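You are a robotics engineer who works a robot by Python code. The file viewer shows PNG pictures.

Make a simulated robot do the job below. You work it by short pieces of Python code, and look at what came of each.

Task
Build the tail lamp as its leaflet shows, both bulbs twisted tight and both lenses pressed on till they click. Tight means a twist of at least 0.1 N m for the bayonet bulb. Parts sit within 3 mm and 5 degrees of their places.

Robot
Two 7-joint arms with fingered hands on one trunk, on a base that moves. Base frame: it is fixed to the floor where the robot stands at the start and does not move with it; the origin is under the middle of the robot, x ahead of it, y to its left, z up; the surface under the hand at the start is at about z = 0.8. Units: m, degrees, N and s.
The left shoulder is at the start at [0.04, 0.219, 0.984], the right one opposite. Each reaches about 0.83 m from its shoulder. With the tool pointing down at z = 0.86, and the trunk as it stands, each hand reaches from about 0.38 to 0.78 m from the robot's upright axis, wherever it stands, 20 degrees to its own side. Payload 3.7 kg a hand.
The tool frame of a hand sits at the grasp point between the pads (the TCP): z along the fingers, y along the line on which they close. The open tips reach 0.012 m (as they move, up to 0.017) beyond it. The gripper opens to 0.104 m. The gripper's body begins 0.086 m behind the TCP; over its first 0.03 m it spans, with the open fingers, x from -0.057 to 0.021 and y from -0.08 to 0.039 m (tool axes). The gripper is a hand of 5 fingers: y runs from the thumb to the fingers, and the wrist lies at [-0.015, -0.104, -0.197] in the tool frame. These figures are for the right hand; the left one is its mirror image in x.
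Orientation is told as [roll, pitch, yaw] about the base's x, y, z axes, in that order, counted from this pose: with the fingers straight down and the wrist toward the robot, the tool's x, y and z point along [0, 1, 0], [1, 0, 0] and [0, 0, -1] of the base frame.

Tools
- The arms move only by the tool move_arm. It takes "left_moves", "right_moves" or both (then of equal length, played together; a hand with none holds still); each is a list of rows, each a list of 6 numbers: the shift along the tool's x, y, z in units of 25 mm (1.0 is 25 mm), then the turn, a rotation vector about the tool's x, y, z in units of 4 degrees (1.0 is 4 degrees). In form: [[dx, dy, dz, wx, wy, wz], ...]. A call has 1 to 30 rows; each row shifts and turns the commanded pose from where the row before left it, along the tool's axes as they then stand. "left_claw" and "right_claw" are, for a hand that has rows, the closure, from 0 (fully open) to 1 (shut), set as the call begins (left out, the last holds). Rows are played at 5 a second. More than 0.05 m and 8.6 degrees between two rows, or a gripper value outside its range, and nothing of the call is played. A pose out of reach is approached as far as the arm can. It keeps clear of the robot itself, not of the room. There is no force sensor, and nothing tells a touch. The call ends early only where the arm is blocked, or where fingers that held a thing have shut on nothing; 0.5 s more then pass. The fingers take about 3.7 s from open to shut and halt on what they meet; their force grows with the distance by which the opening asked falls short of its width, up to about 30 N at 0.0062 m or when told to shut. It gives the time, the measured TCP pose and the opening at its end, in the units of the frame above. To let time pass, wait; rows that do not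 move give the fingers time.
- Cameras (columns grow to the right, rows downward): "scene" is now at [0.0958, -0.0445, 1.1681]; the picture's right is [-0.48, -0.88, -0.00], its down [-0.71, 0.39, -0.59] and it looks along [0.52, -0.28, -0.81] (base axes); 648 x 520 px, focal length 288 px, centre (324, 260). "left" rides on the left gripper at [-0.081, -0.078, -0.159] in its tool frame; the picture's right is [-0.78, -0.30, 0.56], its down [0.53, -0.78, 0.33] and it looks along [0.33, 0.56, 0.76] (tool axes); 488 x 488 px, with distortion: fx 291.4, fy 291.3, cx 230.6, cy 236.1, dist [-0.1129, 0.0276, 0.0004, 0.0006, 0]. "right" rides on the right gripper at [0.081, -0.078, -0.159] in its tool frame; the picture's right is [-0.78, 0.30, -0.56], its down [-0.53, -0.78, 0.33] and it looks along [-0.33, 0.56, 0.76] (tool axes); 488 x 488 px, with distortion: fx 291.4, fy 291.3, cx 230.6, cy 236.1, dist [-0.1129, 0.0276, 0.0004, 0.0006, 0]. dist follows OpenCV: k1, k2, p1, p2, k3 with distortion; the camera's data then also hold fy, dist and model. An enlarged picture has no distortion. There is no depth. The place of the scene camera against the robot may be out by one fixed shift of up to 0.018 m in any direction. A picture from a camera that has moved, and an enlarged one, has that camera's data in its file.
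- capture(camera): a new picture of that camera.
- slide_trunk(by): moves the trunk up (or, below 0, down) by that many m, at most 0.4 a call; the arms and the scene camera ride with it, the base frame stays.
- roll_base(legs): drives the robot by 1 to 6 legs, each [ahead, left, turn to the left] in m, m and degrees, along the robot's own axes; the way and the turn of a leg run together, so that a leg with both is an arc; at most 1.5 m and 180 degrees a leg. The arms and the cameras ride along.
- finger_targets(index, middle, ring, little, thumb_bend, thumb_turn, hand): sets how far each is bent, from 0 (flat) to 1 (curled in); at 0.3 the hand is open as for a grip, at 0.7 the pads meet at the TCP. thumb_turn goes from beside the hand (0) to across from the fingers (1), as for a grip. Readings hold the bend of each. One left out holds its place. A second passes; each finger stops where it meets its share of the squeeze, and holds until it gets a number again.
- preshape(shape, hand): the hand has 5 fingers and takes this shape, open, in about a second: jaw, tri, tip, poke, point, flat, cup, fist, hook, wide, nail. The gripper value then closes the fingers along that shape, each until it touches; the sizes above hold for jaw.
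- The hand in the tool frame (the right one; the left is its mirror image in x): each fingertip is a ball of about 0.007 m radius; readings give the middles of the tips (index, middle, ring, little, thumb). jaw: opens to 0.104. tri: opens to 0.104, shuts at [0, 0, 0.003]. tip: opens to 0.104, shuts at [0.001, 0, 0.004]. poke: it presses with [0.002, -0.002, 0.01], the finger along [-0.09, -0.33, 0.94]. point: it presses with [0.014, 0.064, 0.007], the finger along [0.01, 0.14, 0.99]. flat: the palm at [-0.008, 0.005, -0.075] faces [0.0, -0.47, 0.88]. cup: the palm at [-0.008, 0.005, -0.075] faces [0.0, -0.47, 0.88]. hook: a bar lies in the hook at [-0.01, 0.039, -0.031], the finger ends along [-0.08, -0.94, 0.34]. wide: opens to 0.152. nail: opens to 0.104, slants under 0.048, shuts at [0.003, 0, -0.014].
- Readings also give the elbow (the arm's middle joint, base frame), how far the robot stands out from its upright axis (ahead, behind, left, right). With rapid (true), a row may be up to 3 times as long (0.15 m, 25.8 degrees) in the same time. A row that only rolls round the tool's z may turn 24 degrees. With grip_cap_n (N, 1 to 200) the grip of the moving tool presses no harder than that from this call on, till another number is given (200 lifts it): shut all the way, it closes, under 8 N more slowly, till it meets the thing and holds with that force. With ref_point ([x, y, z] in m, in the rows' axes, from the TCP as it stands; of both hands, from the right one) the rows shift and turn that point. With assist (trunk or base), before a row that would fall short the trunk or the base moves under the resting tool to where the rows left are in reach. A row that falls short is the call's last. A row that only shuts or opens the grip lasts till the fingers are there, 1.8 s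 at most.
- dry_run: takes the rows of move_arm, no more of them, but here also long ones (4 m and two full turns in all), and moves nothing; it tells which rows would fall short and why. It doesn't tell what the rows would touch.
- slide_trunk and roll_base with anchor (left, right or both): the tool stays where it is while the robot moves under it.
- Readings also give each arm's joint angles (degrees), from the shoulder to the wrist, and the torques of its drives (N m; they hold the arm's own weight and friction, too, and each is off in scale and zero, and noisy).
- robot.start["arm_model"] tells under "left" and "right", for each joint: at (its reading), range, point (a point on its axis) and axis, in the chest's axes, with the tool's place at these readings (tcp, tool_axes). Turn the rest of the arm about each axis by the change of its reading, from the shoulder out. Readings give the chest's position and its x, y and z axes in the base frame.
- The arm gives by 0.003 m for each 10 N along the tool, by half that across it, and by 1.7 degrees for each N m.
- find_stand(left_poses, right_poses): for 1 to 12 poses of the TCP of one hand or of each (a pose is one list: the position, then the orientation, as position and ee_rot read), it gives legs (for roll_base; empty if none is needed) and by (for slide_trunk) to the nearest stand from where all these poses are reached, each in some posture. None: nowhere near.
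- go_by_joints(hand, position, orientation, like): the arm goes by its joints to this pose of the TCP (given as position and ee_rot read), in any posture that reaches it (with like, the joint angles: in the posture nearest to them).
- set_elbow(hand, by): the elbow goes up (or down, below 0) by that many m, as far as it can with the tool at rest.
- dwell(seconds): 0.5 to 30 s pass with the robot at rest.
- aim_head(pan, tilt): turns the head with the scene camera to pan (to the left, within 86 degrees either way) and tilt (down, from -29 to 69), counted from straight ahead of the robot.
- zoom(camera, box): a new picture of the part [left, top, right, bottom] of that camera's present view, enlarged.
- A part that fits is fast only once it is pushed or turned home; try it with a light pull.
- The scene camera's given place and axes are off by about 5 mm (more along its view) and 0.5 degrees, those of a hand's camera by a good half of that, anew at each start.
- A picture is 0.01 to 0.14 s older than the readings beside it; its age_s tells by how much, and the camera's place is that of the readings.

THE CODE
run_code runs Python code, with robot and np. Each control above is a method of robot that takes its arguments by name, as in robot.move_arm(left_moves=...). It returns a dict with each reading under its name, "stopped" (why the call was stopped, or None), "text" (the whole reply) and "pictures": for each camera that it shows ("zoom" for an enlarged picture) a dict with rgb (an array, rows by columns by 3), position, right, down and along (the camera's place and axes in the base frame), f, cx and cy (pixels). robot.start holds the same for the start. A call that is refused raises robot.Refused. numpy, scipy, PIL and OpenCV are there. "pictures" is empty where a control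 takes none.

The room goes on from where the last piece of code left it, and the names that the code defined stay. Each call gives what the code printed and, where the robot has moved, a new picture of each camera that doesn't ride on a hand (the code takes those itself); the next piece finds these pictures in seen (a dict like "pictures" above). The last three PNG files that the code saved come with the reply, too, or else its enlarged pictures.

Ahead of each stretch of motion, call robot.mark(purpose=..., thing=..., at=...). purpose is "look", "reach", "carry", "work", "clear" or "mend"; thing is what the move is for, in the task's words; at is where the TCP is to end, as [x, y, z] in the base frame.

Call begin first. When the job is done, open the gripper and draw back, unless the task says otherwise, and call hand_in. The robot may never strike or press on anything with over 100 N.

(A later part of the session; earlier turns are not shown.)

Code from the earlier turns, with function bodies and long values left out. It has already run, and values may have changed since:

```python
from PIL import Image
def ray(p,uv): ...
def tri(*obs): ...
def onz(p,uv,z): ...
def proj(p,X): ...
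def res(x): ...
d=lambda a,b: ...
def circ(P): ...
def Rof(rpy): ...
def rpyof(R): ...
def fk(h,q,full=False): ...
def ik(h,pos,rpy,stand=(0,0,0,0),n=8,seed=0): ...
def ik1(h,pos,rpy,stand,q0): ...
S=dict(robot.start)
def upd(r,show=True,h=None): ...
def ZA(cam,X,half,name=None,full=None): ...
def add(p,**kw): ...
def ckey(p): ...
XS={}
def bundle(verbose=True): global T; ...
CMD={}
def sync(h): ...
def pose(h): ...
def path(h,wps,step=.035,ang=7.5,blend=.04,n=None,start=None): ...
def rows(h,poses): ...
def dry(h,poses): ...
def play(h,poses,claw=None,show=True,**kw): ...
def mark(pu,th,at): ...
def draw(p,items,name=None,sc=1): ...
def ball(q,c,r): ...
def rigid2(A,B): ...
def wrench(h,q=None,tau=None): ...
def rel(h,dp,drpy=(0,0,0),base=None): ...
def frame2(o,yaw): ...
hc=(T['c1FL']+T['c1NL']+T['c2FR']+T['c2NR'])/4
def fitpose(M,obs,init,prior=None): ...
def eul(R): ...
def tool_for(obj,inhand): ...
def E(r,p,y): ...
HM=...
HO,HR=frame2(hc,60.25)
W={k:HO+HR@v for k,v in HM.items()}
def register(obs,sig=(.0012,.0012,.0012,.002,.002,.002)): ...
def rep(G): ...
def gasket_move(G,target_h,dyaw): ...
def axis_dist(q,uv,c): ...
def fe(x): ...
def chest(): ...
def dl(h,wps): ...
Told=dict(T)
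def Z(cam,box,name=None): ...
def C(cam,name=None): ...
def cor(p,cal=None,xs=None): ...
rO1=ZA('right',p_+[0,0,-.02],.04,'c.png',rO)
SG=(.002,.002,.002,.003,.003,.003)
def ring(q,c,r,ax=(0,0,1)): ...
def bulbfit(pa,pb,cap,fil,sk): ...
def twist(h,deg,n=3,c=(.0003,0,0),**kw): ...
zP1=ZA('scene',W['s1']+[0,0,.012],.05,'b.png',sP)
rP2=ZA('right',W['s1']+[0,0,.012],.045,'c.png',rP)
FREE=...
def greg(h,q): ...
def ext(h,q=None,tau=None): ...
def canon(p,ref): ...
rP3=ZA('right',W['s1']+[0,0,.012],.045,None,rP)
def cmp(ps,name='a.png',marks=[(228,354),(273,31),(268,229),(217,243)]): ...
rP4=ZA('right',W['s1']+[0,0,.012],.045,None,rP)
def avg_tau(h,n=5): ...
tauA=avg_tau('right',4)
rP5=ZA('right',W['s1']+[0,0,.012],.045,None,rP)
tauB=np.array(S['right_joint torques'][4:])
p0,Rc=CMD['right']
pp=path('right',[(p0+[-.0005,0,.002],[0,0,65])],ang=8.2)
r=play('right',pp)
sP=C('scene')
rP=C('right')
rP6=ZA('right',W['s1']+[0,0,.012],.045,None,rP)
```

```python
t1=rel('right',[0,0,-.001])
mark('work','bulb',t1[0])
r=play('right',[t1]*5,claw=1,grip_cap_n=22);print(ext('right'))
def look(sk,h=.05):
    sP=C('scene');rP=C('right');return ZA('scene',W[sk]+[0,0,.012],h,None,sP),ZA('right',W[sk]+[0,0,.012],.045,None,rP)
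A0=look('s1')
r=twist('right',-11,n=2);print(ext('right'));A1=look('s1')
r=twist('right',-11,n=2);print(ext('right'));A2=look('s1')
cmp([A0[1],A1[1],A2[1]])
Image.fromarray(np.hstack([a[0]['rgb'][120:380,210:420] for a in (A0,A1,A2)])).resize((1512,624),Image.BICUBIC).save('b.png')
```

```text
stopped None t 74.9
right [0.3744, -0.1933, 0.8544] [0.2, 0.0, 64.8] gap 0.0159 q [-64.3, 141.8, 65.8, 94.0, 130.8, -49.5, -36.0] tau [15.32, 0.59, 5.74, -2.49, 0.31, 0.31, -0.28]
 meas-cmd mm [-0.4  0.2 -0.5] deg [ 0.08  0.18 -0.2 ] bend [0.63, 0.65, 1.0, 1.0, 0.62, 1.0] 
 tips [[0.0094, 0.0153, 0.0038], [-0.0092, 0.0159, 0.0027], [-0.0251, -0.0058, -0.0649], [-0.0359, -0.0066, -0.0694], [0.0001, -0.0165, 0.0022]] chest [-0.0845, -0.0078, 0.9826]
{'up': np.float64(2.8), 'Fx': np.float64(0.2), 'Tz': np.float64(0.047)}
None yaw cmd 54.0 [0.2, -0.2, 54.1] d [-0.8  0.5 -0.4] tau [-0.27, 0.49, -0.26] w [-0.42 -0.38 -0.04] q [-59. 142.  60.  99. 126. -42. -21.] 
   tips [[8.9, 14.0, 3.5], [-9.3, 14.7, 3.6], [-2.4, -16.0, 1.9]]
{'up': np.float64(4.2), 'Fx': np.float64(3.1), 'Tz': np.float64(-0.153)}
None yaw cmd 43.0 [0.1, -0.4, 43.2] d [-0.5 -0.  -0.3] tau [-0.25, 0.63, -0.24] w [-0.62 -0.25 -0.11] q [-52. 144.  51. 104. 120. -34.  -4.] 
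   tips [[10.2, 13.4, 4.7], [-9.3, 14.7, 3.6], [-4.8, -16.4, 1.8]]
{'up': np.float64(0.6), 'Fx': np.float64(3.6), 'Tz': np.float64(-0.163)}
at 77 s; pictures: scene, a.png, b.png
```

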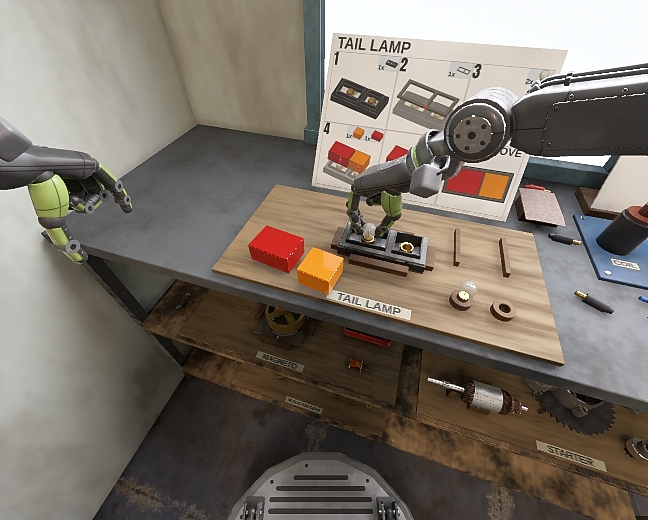

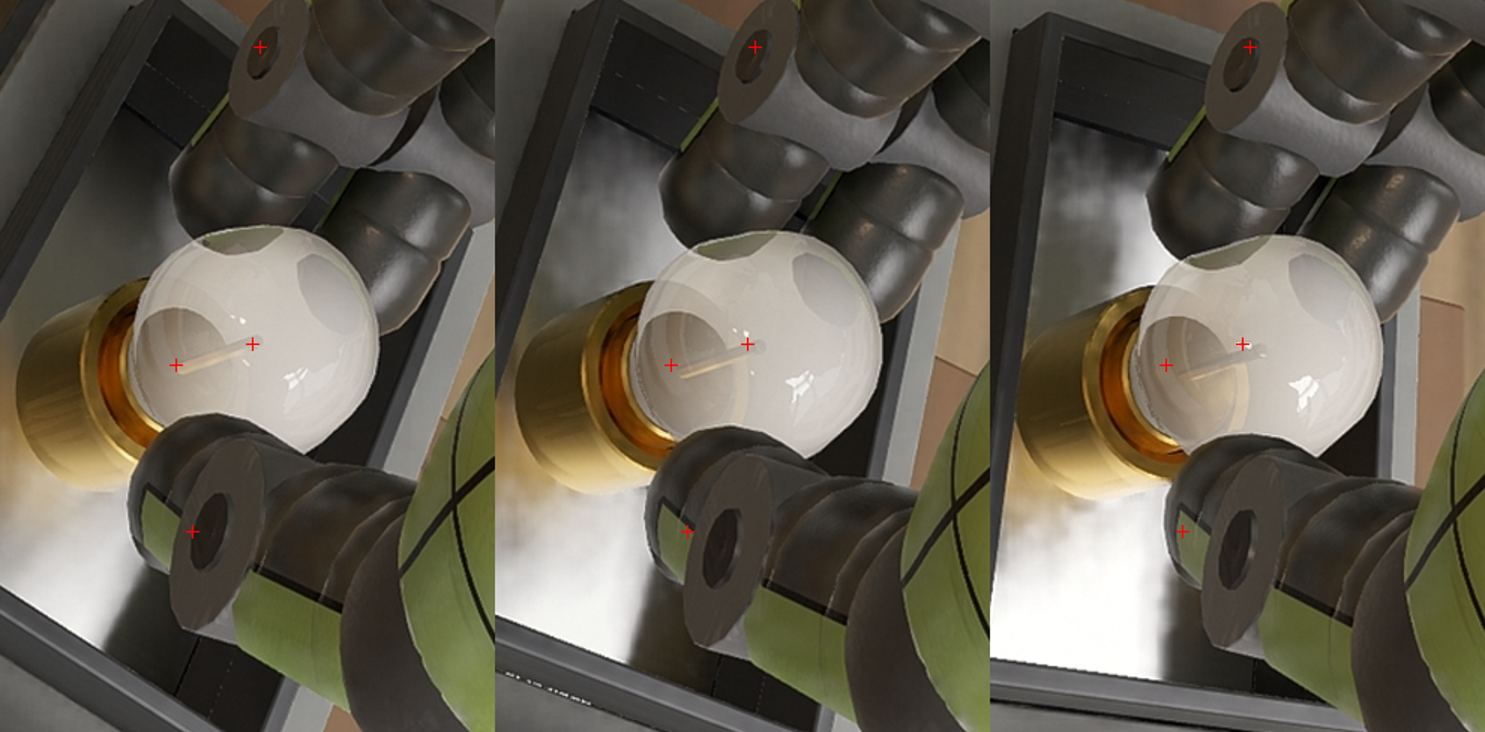

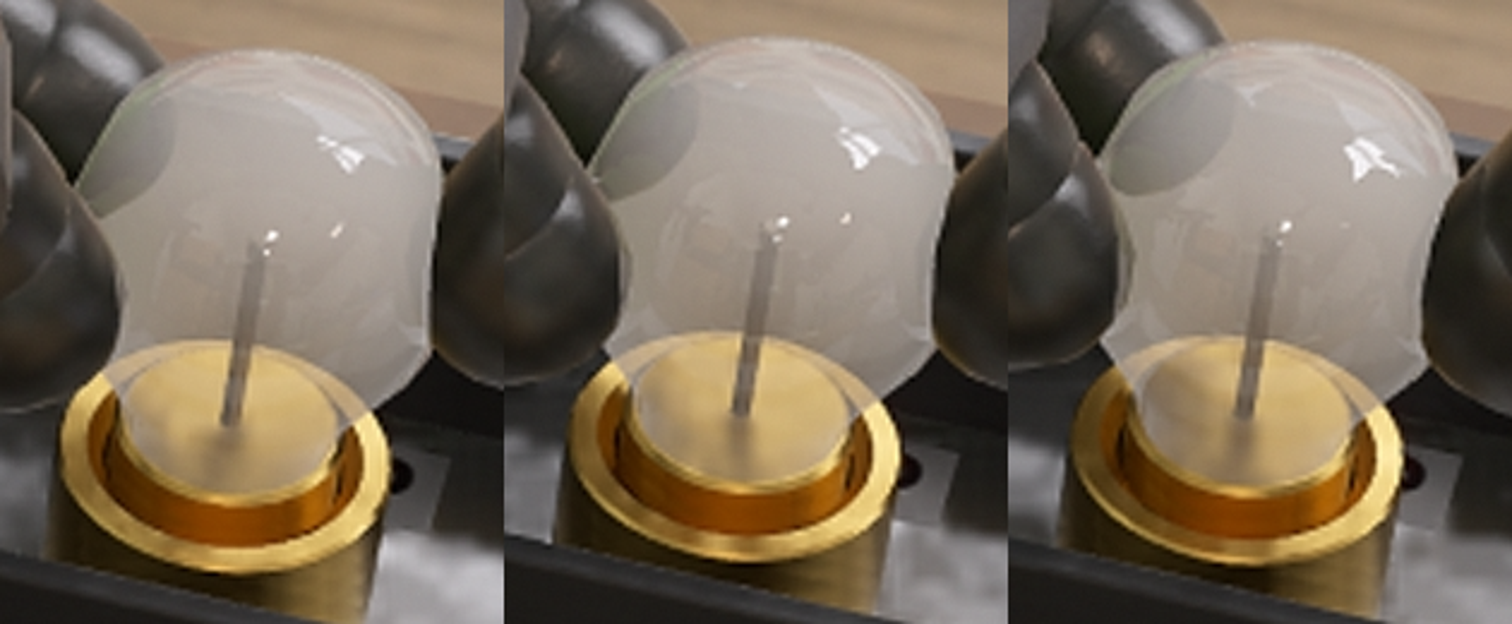

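```python
r=twist('right',-9,n=2);print(ext('right'));tauA=avg_tau('right',3);print(ext('right',None,tauA));A3=look('s1')
cmp([A0[1],A2[1],A3[1]]);Image.fromarray(A3[0]['rgb']).save('b.png')
```

```text
None yaw cmd 34.0 [0.2, -0.2, 34.7] d [-0.5 -0.3 -0.2] tau [-0.61, 0.13, -0.15] w [-0.35 -0.77  0.39] q [-50. 145.  49. 107. 110. -32.  14.] 
   tips [[10.2, 13.4, 4.7], [-9.2, 16.4, 4.1], [-4.9, -15.4, 2.4]]
{'up': np.float64(0.7), 'Fx': np.float64(6.1), 'Tz': np.float64(-0.415)}
[[-0.61, 0.13, -0.15], [-0.37, 0.21, -0.08], [-0.13, 0.32, -0.11]]
{'up': np.float64(0.8), 'Fx': np.float64(4.4), 'Tz': np.float64(-0.37)}
at 78 s; pictures: scene, a.png, b.png
```

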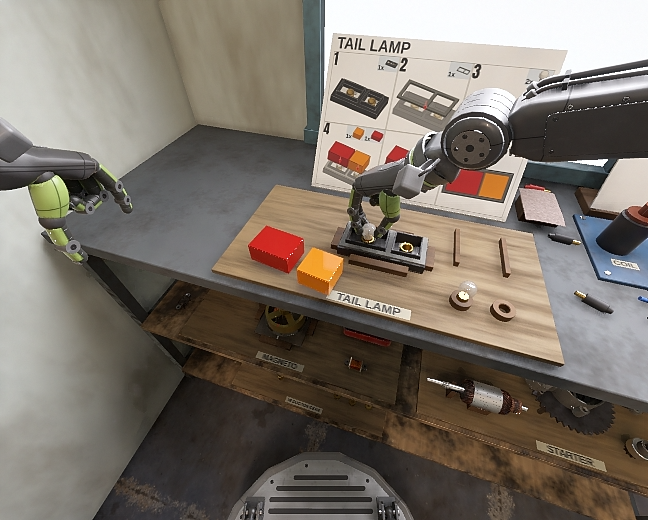

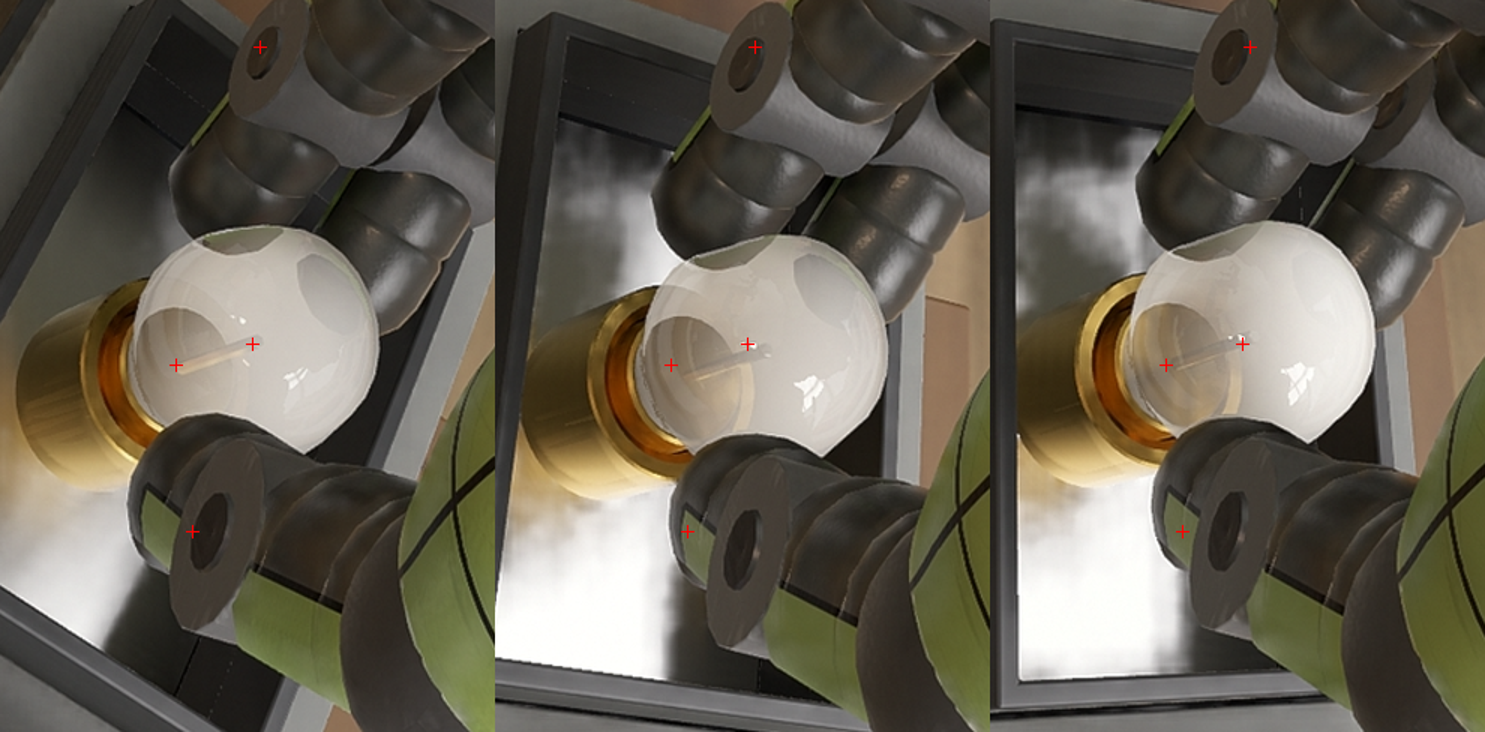

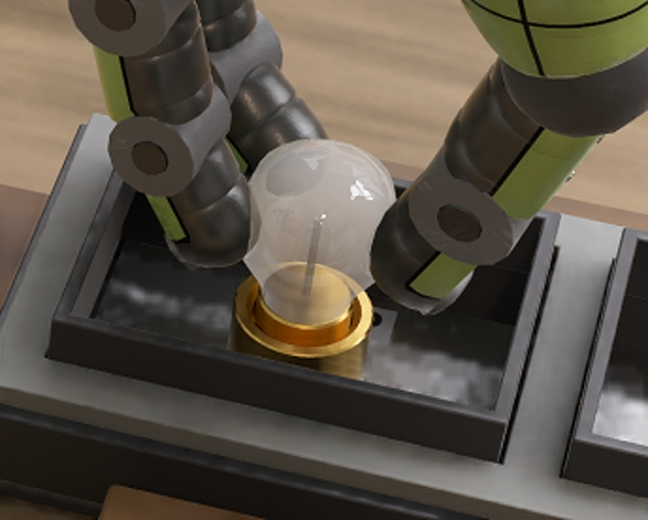

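```python
p0,Rc=CMD['right']
mark('clear','bulb',p0+[0,0,.04])
r=play('right',[CMD['right']],claw=.6,show=False)
tg=np.r_[Told['u1cap'][:2]+[.0022,-.0003],.8495]
pp=path('right',[(p0+[0,0,.045],[0,0,38]),(tg+[0,0,.048],[0,0,60]),(tg,[0,0,60])],step=.028,blend=.025)
r=dry('right',pp)
if 'every row' in r['text']:
    mark('reach','bulb',tg)
    r=play('right',pp);print(ext('right'))
    FREE.append(('right',S['right_joint angles'],[S['right_joint torques'][4:]]))
sM=C('scene');rM=C('right');p_,R_=pose('right')
zM1=ZA('scene',p_+[0,0,-.005],.06,'b.png',sM)
rM1=ZA('right',p_+[0,0,-.01],.05,'c.png',rM)
zQ=ZA('scene',hc,.10,'a.png',sM)
```

```text
12 every row is in reach
right fingertips at the last pose, as now bent (base frame): [[0.234, -0.27, 0.845], [0.25, -0.279, 0.845], [0.246, -0.317, 0.904], [0.256, -0.324, 0.912], [0.213, -0.324, 0.846]]
stopped None t 83.5
right [0.2281, -0.2994, 0.8483] [0.0, 0.0, 59.9] gap 0.0423 q [-47.2, 107.9, 53.8, 122.0, 121.7, -55.5, -32.4] tau [8.6, 5.82, 5.01, -1.68, 0.54, 0.6, -0.23]
 meas-cmd mm [ 0.2 -1.4 -1.2] deg [ 0.  -0.  -0.1] bend [0.54, 0.54, 0.95, 0.96, 0.53, 1.0] 
 tips [[0.0091, 0.0275, 0.004], [-0.0087, 0.0289, 0.0038], [-0.0251, -0.0067, -0.0547], [-0.0361, -0.0098, -0.061], [-0.0006, -0.0286, 0.0034]] chest [-0.0859, -0.01, 0.9845]
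{'up': np.float64(-0.7), 'Fx': np.float64(0.1), 'Tz': np.float64(0.03)}
at 84 s; pictures: scene, b.png, c.png, a.png
```

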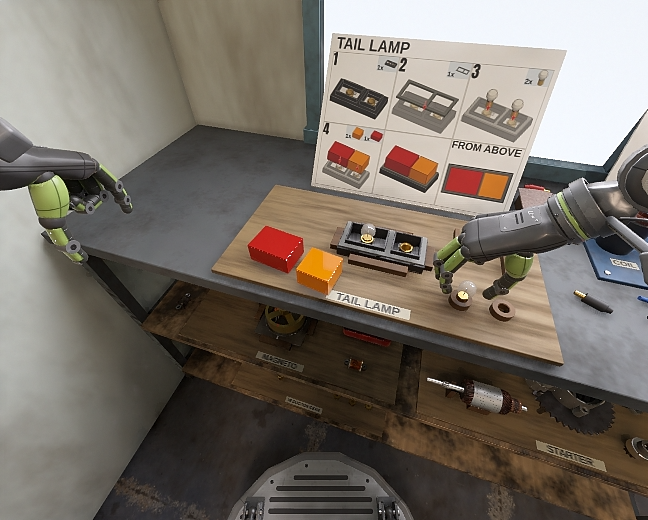

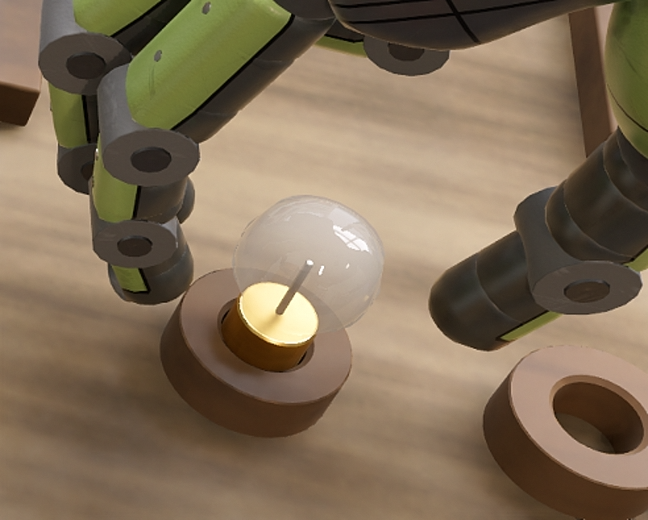

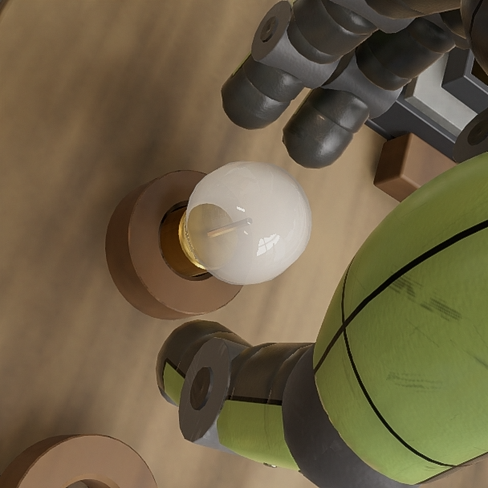

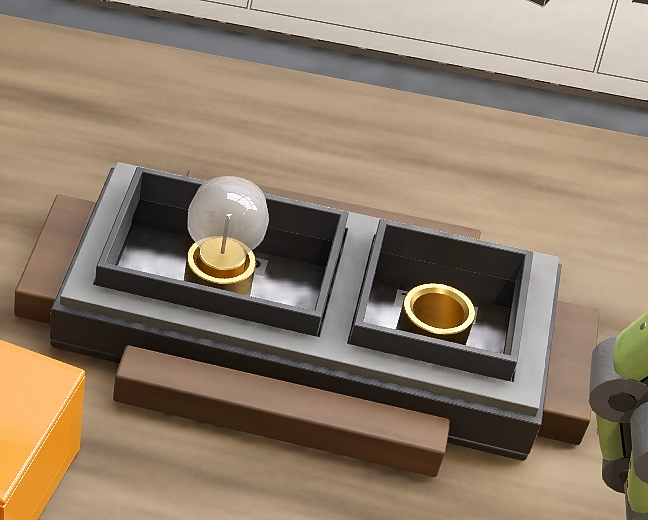

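```python
XS[ckey(zM1)]=XS[ckey([p for p in [zP1]][0])] if ckey(zP1) in XS else np.array([.0018,.0027,-.0029,np.radians(.19),0,0])
for n_,a,b in [('thumb',(475,307),(197,361)),('index',(150,264),(253,97)),('cap',(278.5,313),(208,235)),('fil',(310,263),(248,221))]:
    X,e=tri((cor(zM1),a),(cor(rM1),b));print(n_,X,e,(R_.T@(X-p_)*1000).round(1))
tocan=lambda p,uv:((np.array(uv)-[p['cx'],p['cy']])*rO1['f']/p['f']+[rO1['cx'],rO1['cy']]).round(1)
print(tocan(rM1,(248,221)),tocan(rM1,(208,235)),'ref (268,229),(217,243)')
Hn=fitpose(HM,[(zQ,dict(c1FL=(138,167),c1NL=(95,263),c1FR=(348,212),c1NR=(322,316),c2FL=(380,219),c2NL=(353,323),c2FR=(532,251),c2NR=(517,361),s1=(221,260),s2=(439,308)))],(HO,HR),prior=np.array([.01,.01,.0001,.0001,.0001,.1]));rep(Hn)
```

```text
thumb [ 0.2096 -0.3225  0.8442] [np.float64(0.0), np.float64(0.0)] [  4.4 -29.2   4.1]
index [ 0.2314 -0.2695  0.8431] [np.float64(0.1), np.float64(0.1)] [12.1 27.5  5.2]
cap [ 0.2242 -0.297   0.8296] [np.float64(0.0), np.float64(0.0)] [ 4.6  0.1 18.7]
fil [ 0.224  -0.297   0.8458] [np.float64(0.0), np.float64(0.0)] [4.8 0.1 2.5]
[275.2 225.5] [222.7 243.9] ref (268,229),(217,243)
rms px 0.76 max 2.0
in housing frame mm [-0.2  0.5  0. ] [ 0.    0.   -0.67]
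at 84 s; pictures: none, as the robot has not moved
```

```python
HO,HR=Hn;W={k:HO+HR@v for k,v in HM.items()}
t1=rel('right',[-.0004,.0002,.0012])
mark('reach','bulb',t1[0])
r=play('right',[t1]*5,claw=1,grip_cap_n=20)
off=np.array([.3748,-.1935])-W['s1'][:2];print(off)
tg=np.r_[W['s2'][:2]+off,.8745]
if .012<r['right_finger_gap']<.025:
    pp=path('right',[(t1[0]+[0,0,.048],[0,0,60]),(tg+[0,0,.024],[0,0,65]),(tg,[0,0,65])],step=.022,blend=.02)
    mark('carry','bulb',tg)
    r=play('right',pp);print(ext('right'))
    FREE.append(('right',S['right_joint angles'],[S['right_joint torques'][4:]]))
p_,R_=pose('right')
zR,rR=look('s2');Image.fromarray(zR['rgb']).save('b.png');Image.fromarray(rR['rgb']).save('c.png')
```

```text
stopped None t 85.0
right [0.2276, -0.2979, 0.8507] [0.0, 0.0, 59.9] gap 0.0191 q [-46.8, 107.8, 53.9, 122.0, 121.9, -55.8, -32.2] tau [8.43, 6.06, 4.75, -1.55, 0.39, 0.63, -0.22]
 meas-cmd mm [ 0.1 -0.1  0. ] deg [ 0.  -0.  -0.1] bend [0.64, 0.65, 0.96, 0.97, 0.62, 1.0] 
 tips [[0.0091, 0.0159, 0.0043], [-0.0079, 0.0134, 0.0046], [-0.0247, -0.0075, -0.0563], [-0.0369, -0.0083, -0.0625], [0.0007, -0.0179, 0.0035]] chest [-0.0859, -0.0099, 0.9844]
[ 0.003  -0.0009]
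stopped None t 87.7
right [0.3411, -0.2538, 0.8728] [0.3, 0.1, 65.1] gap 0.0165 q [-58.1, 132.1, 61.9, 98.0, 134.4, -54.6, -42.2] tau [13.45, 3.04, 5.58, -2.45, 0.55, 0.54, -0.25]
 meas-cmd mm [ 1.2 -0.9 -1.7] deg [0.04 0.31 0.1 ] bend [0.64, 0.65, 1.0, 1.0, 0.63, 1.0] 
 tips [[0.0091, 0.0159, 0.0043], [-0.0079, 0.0134, 0.0046], [-0.0251, -0.0043, -0.0655], [-0.0364, -0.006, -0.0707], [-0.0003, -0.0166, 0.0036]] chest [-0.0848, -0.0091, 0.983]
{'up': np.float64(-0.4), 'Fx': np.float64(0.3), 'Tz': np.float64(0.04)}
at 88 s; pictures: scene, b.png, c.png
```

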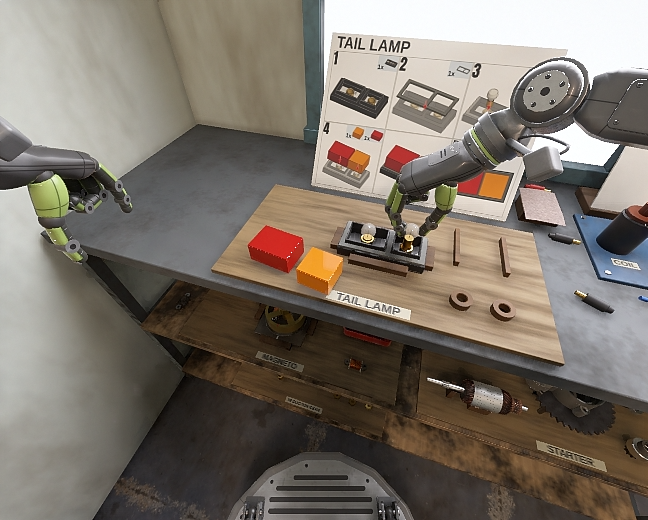

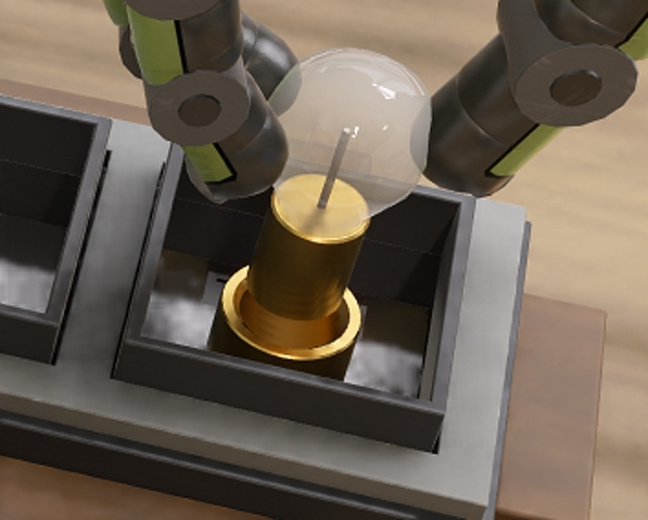

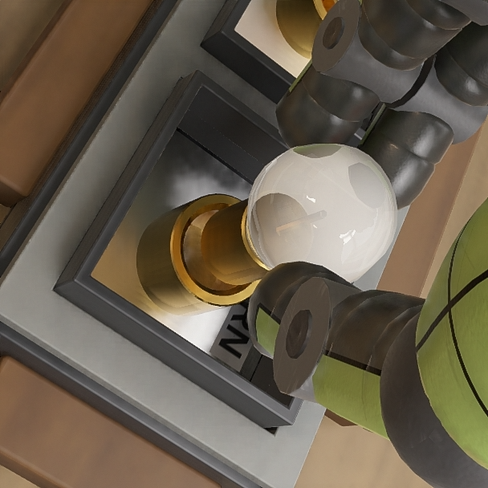

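```python
register([(zR,dict(c1FR=(111,119),c1NR=(59,325),c2NL=(120,338),c2NR=(445,414),c2FR=(476,197),s2=(291.5,310.5)))],SG)
register([(rR,dict(c1NR=(217,35),c2NL=(196,70),c2NR=(72,279),c2FR=(294,425),s2=(220,250)))],SG)
Xc,Xf,ax=bulbfit(zR,rR,((320.5,208),(278,229)),((346.5,131),(324,214)),'s2')
```

```text
reg scene [ 1.7  2.  -0.3] [ 0.14  0.08 -0.02] res [ 0.7 -0.5 -2.3 -0.3  3.5  2.1 -0.4  0.1  0.4  0.3 -1.8 -1.8]
reg right [-0.3  0.8  0.1] [0.26 0.07 0.36] res [ 1.7 -2.2  0.2  1.   0.5  2.3 -2.6 -0.5  0.3 -0.9]
cap-socket mm [ 0.3 -0.  21.6] [np.float64(0.2), np.float64(0.2)] fil [ 0.2 -0.3 37.4] [np.float64(0.3), np.float64(0.3)] tilt [-0.3 -1.1]
at 88 s; pictures: b.png, c.png
```

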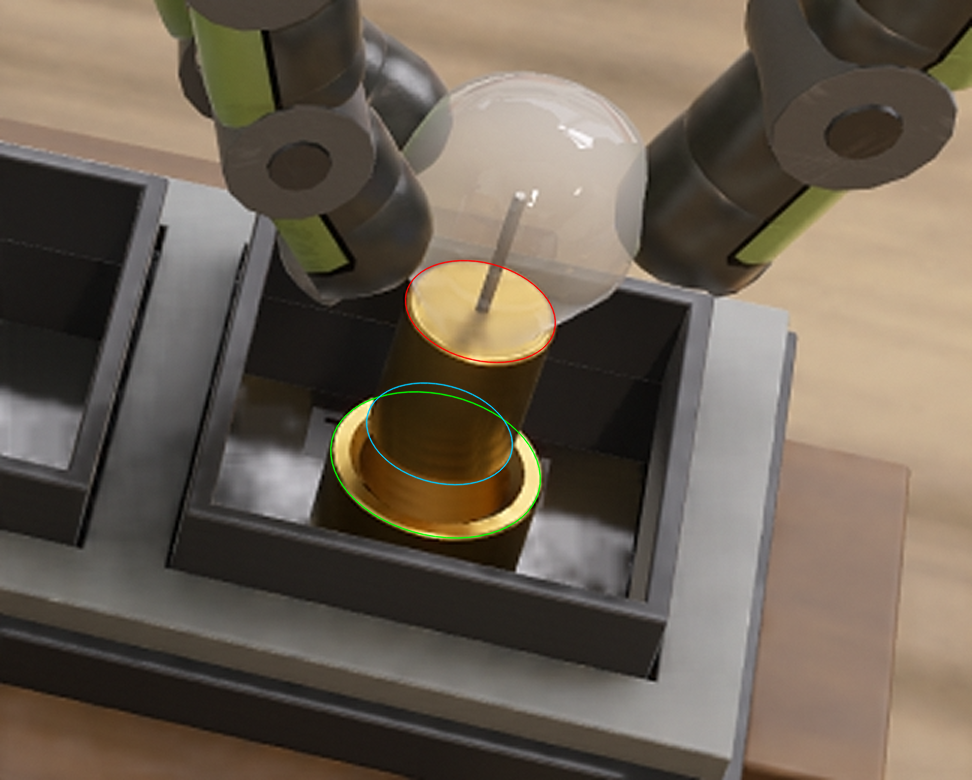

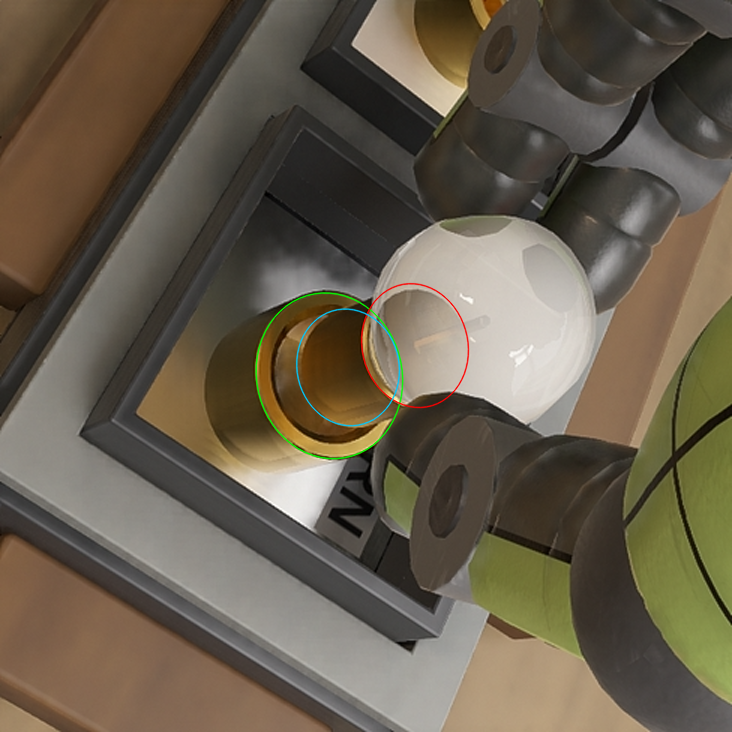

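```python
pp=[rel('right',[-.0004,0,-z]) for z in (.0015,.004,.007,.0105,.014,.017,.019,.020)]
mark('carry','bulb',pp[-1][0])
r=play('right',pp);e_=ext('right');print(e_)
if e_['up']<5:
    r=play('right',[rel('right',[0,0,-.0015])]);print(ext('right'))
A0=look('s2');Image.fromarray(A0[0]['rgb']).save('b.png');cmp([rR,A0[1]])
```

```text
stopped None t 89.7
right [0.3412, -0.2533, 0.8549] [0.2, 0.1, 65.1] gap 0.016 q [-57.9, 132.4, 58.3, 99.1, 135.1, -51.1, -44.1] tau [12.52, 3.26, 4.82, -1.48, 0.58, 0.04, -0.16]
 meas-cmd mm [ 1.7 -0.4  0.4] deg [-0.01  0.22  0.1 ] bend [0.64, 0.65, 1.0, 1.0, 0.63, 1.0] 
 tips [[0.0091, 0.0159, 0.0043], [-0.0079, 0.0134, 0.0046], [-0.0251, -0.0043, -0.0655], [-0.0364, -0.006, -0.0707], [-0.0003, -0.0166, 0.0036]] chest [-0.0857, -0.0092, 0.9842]
{'up': np.float64(3.1), 'Fx': np.float64(-1.5), 'Tz': np.float64(-0.016)}
stopped None t 90.1
right [0.3411, -0.2532, 0.8547] [0.2, 0.1, 65.1] gap 0.0162 q [-58.0, 132.4, 58.3, 99.1, 135.1, -51.0, -44.1] tau [10.76, 2.55, 3.65, -1.13, 0.24, -0.08, -0.27]
 meas-cmd mm [ 1.6 -0.3  1.7] deg [-0.01  0.22  0.1 ] bend [0.64, 0.65, 1.0, 1.0, 0.63, 1.0] 
 tips [[0.0091, 0.0159, 0.0043], [-0.0079, 0.0134, 0.0046], [-0.0251, -0.0043, -0.0655], [-0.0364, -0.006, -0.0707], [-0.0003, -0.0166, 0.0036]] chest [-0.0859, -0.009, 0.9843]
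{'up': np.float64(6.2), 'Fx': np.float64(-0.8), 'Tz': np.float64(0.047)}
at 90 s; pictures: scene, b.png, a.png
```

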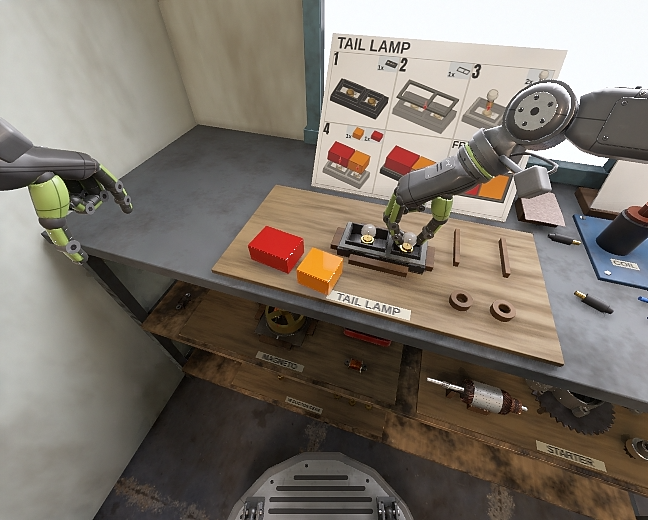

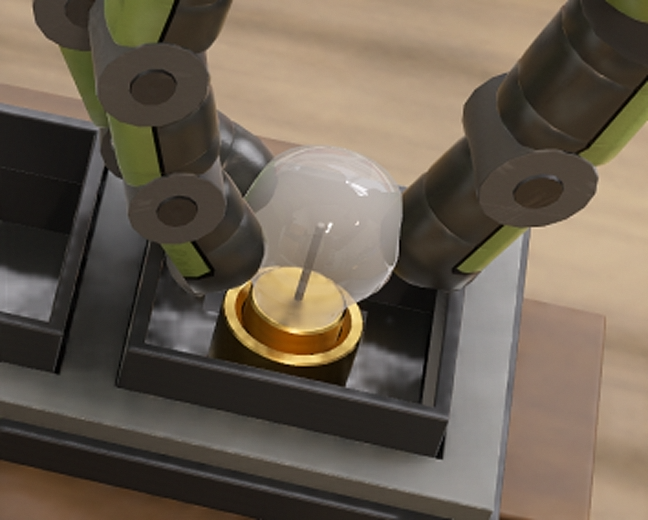

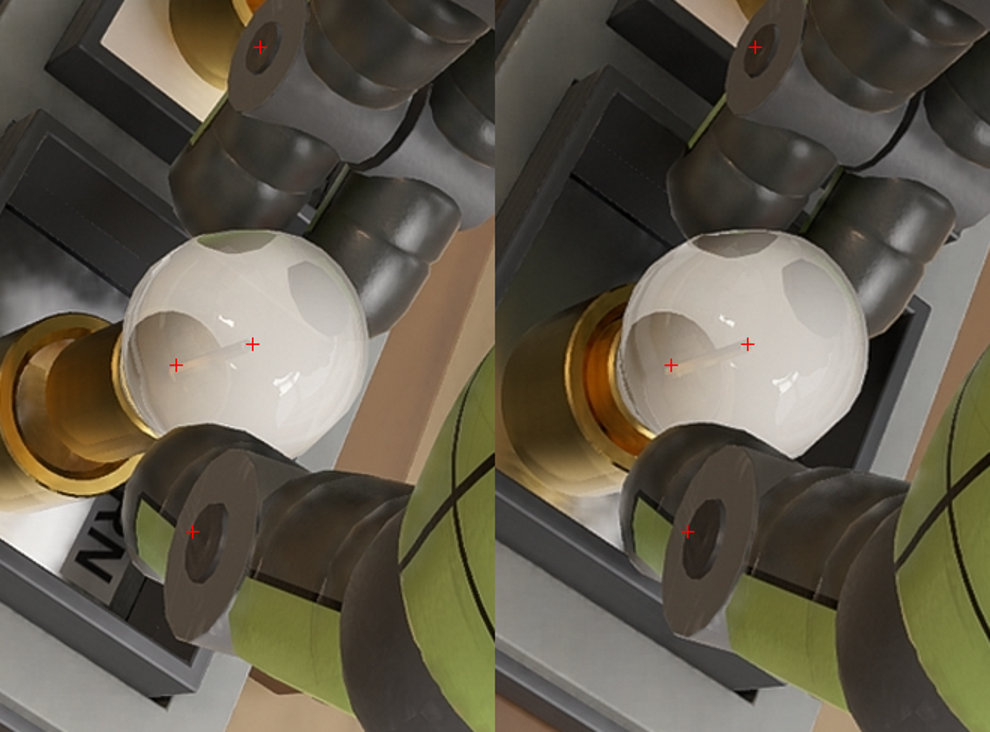

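```python
mark('work','bulb',CMD['right'][0])
AA=[A0]
for deg,n in ((-38,5),(-15,2),(-12,2),(-10,2),(-10,2)):
    r=twist('right',deg,n=n);e_=ext('right');print(e_);AA.append((None,ZA('right',W['s2']+[0,0,.012],.045)))
    if r['stopped'] or e_['Tz']<-.24 or r['right_fingertips'][4][0]<-.0042: break
A1=look('s2');Image.fromarray(A1[0]['rgb']).save('b.png');cmp([AA[0][1],AA[1][1],A1[1]])
```

```text
None yaw cmd 27.0 [0.2, 0.2, 27.0] d [1.  0.4 2.8] tau [0.17, 0.15, -0.16] w [ 0.06  0.42 -0.52] q [-39. 138.  37. 115. 108. -29.  18.] 
   tips [[9.1, 15.9, 4.3], [-7.9, 13.4, 4.6], [-0.3, -16.6, 3.6]]
{'up': np.float64(3.8), 'Fx': np.float64(0.4), 'Tz': np.float64(-0.127)}
None yaw cmd 12.0 [0.0, -0.1, 12.2] d [1.2 0.7 2.7] tau [0.13, 0.31, -0.22] w [ 0.27  0.35 -0.54] q [-37. 142.  36. 119.  89. -33.  52.] 
   tips [[9.1, 15.9, 4.3], [-7.9, 13.4, 4.6], [-0.3, -16.6, 3.6]]
{'up': np.float64(3.0), 'Fx': np.float64(-0.6), 'Tz': np.float64(0.016)}
None yaw cmd 0.0 [0.0, 0.2, 0.1] d [1.4 0.8 2.6] tau [-0.3, -0.12, -0.15] w [-0.22 -0.25  0.  ] q [-40. 141.  42. 121.  80. -44.  70.] 
   tips [[9.1, 15.9, 4.3], [-7.9, 13.4, 4.6], [-0.3, -16.6, 3.6]]
{'up': np.float64(-1.0), 'Fx': np.float64(1.5), 'Tz': np.float64(-0.144)}
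None yaw cmd -10.0 [0.0, 0.2, -9.7] d [1.3 0.9 2.5] tau [-0.44, -0.17, -0.12] w [-0.42 -0.26  0.05] q [-44. 141.  49. 121.  77. -55.  81.] 
   tips [[9.1, 15.9, 4.3], [-7.9, 13.4, 4.6], [-1.2, -17.1, 2.4]]
{'up': np.float64(-2.3), 'Fx': np.float64(1.2), 'Tz': np.float64(-0.152)}
None yaw cmd -20.0 [-0.1, 0.0, -19.6] d [1.1 0.6 2.5] tau [-0.7, -0.26, -0.01] w [-0.79 -0.19  0.13] q [-47. 143.  53. 121.  76. -64.  92.] 
   tips [[9.4, 13.9, 3.7], [-8.1, 12.8, 3.8], [-2.7, -17.3, 2.6]]
{'up': np.float64(-5.3), 'Fx': np.float64(0.8), 'Tz': np.float64(-0.235)}
at 95 s; pictures: scene, b.png, a.png
```

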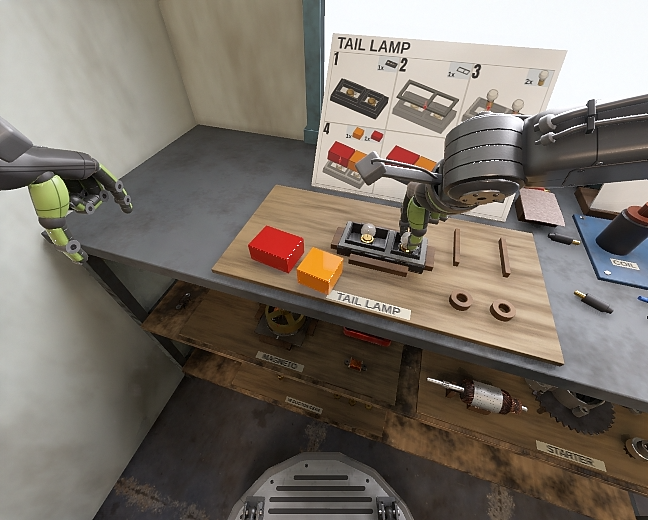

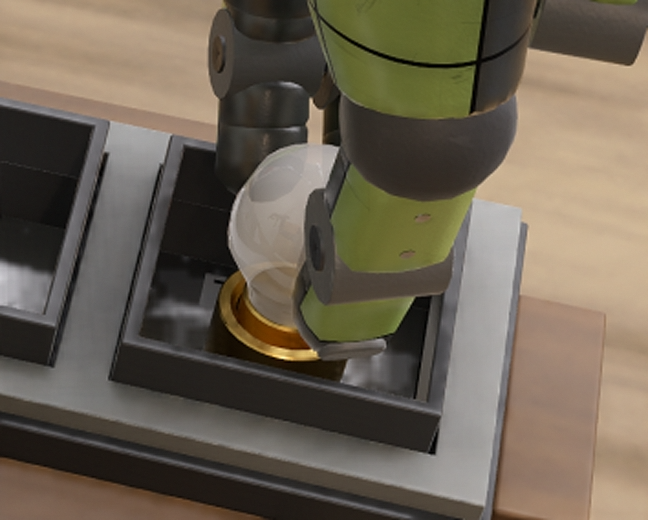

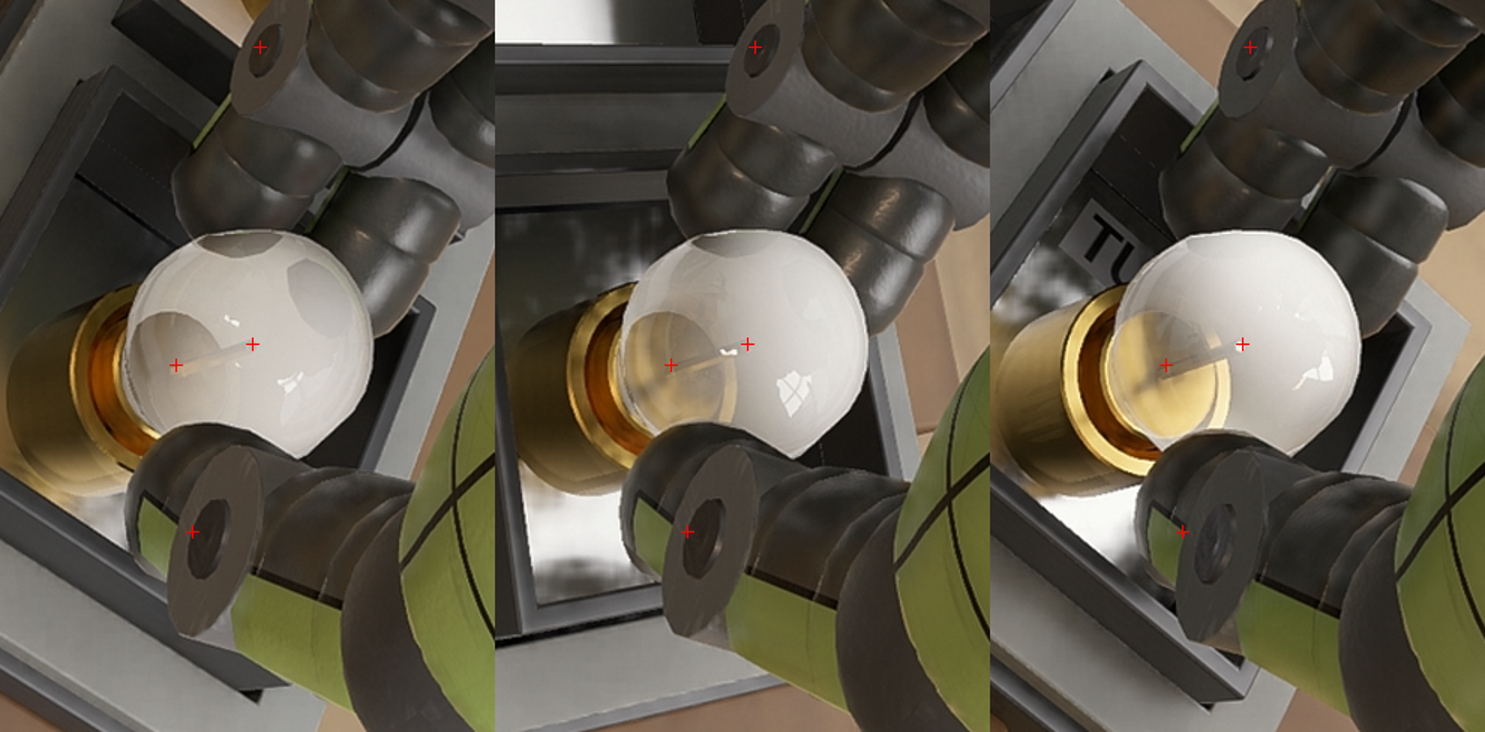

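```python
r=twist('right',-12,n=2);print(ext('right'))
A2=look('s2');Image.fromarray(A2[0]['rgb']).save('b.png');cmp([A0[1],A1[1],A2[1]])
```

```text
None yaw cmd -32.0 [0.0, 0.1, -31.5] d [0.9 0.7 2.4] tau [-0.62, -0.16, 0.01] w [-0.67  0.    0.01] q [-50. 146.  57. 120.  77. -73. 103.] 
   tips [[9.4, 13.9, 3.7], [-8.1, 12.8, 3.8], [-3.5, -17.0, 1.9]]
{'up': np.float64(-3.8), 'Fx': np.float64(-0.4), 'Tz': np.float64(-0.211)}
at 96 s; pictures: scene, b.png, a.png
```

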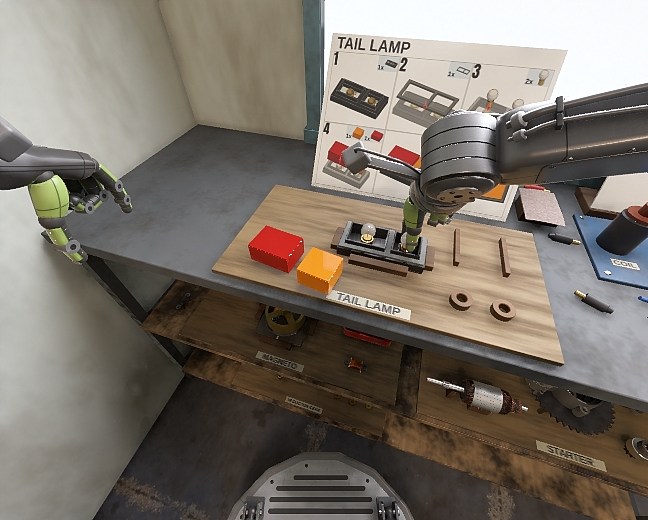

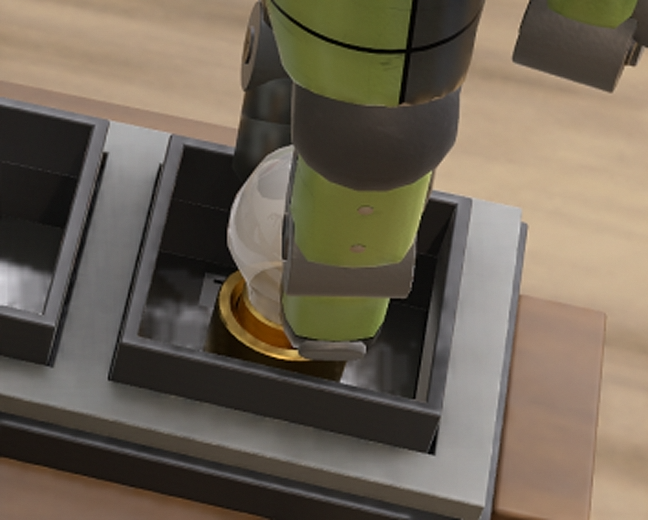

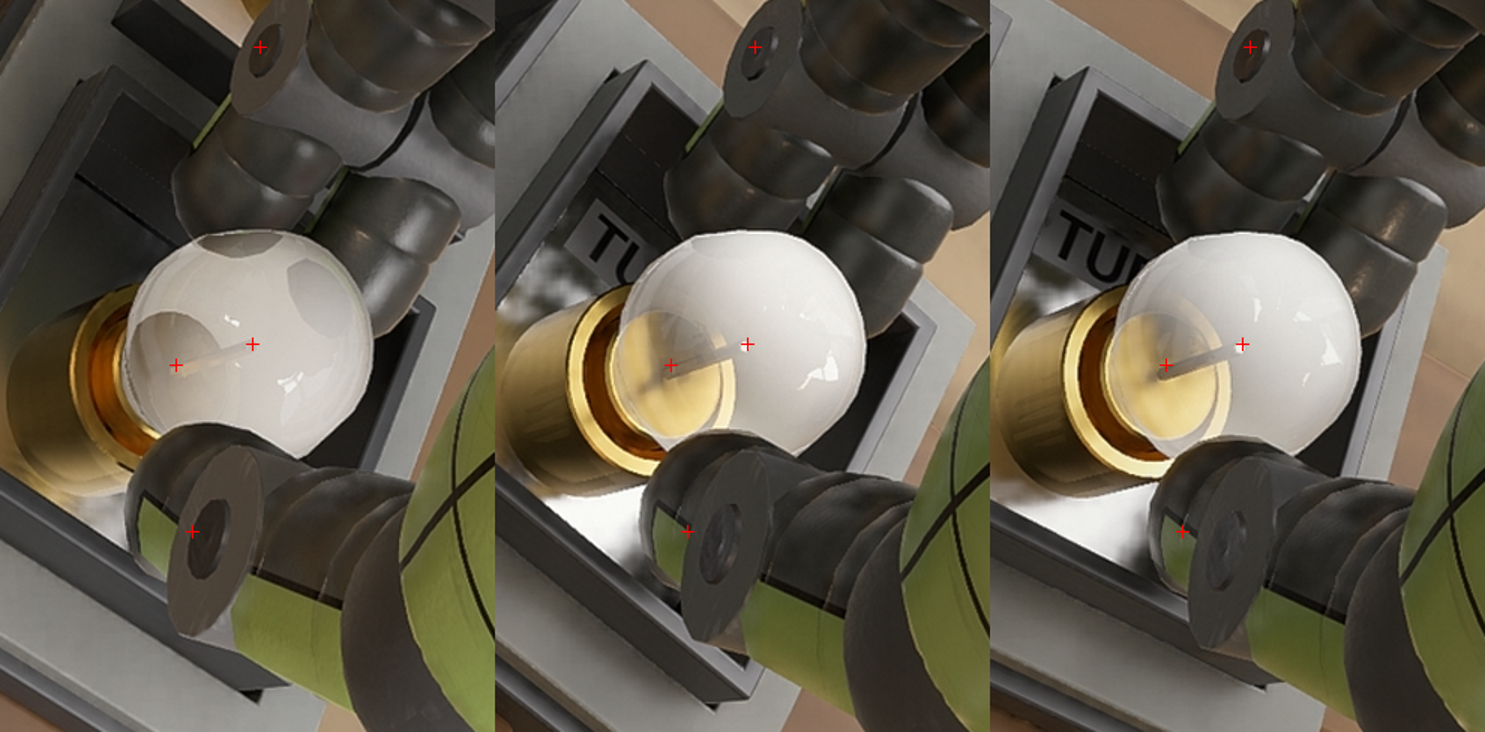

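```python
pp=[rel('right',[0,0,z]) for z in (.003,.0058)]
mark('work','bulb',pp[-1][0])
r=play('right',pp);print(ext('right'))
A3=look('s2');Image.fromarray(np.hstack([A2[0]['rgb'],A3[0]['rgb']])).save('b.png');cmp([A2[1],A3[1]])
```

```text
stopped None t 96.6
right [0.339, -0.2525, 0.8588] [-0.1, 0.2, -31.5] gap 0.0149 q [-49.5, 145.8, 57.0, 119.2, 77.7, -73.3, 102.6] tau [14.23, 0.68, 4.92, -3.7, -1.03, -0.12, 0.08]
 meas-cmd mm [-0.1  0.5 -0. ] deg [0.02 0.22 0.5 ] bend [0.64, 0.67, 1.0, 1.0, 0.62, 1.0] 
 tips [[0.0102, 0.0147, 0.0034], [-0.01, 0.0113, 0.003], [-0.0251, -0.0043, -0.0655], [-0.0364, -0.006, -0.0707], [0.0009, -0.0153, 0.0024]] chest [-0.0856, -0.0095, 0.9833]
{'up': np.float64(-7.9), 'Fx': np.float64(-0.8), 'Tz': np.float64(-0.229)}
at 97 s; pictures: scene, b.png, a.png
```

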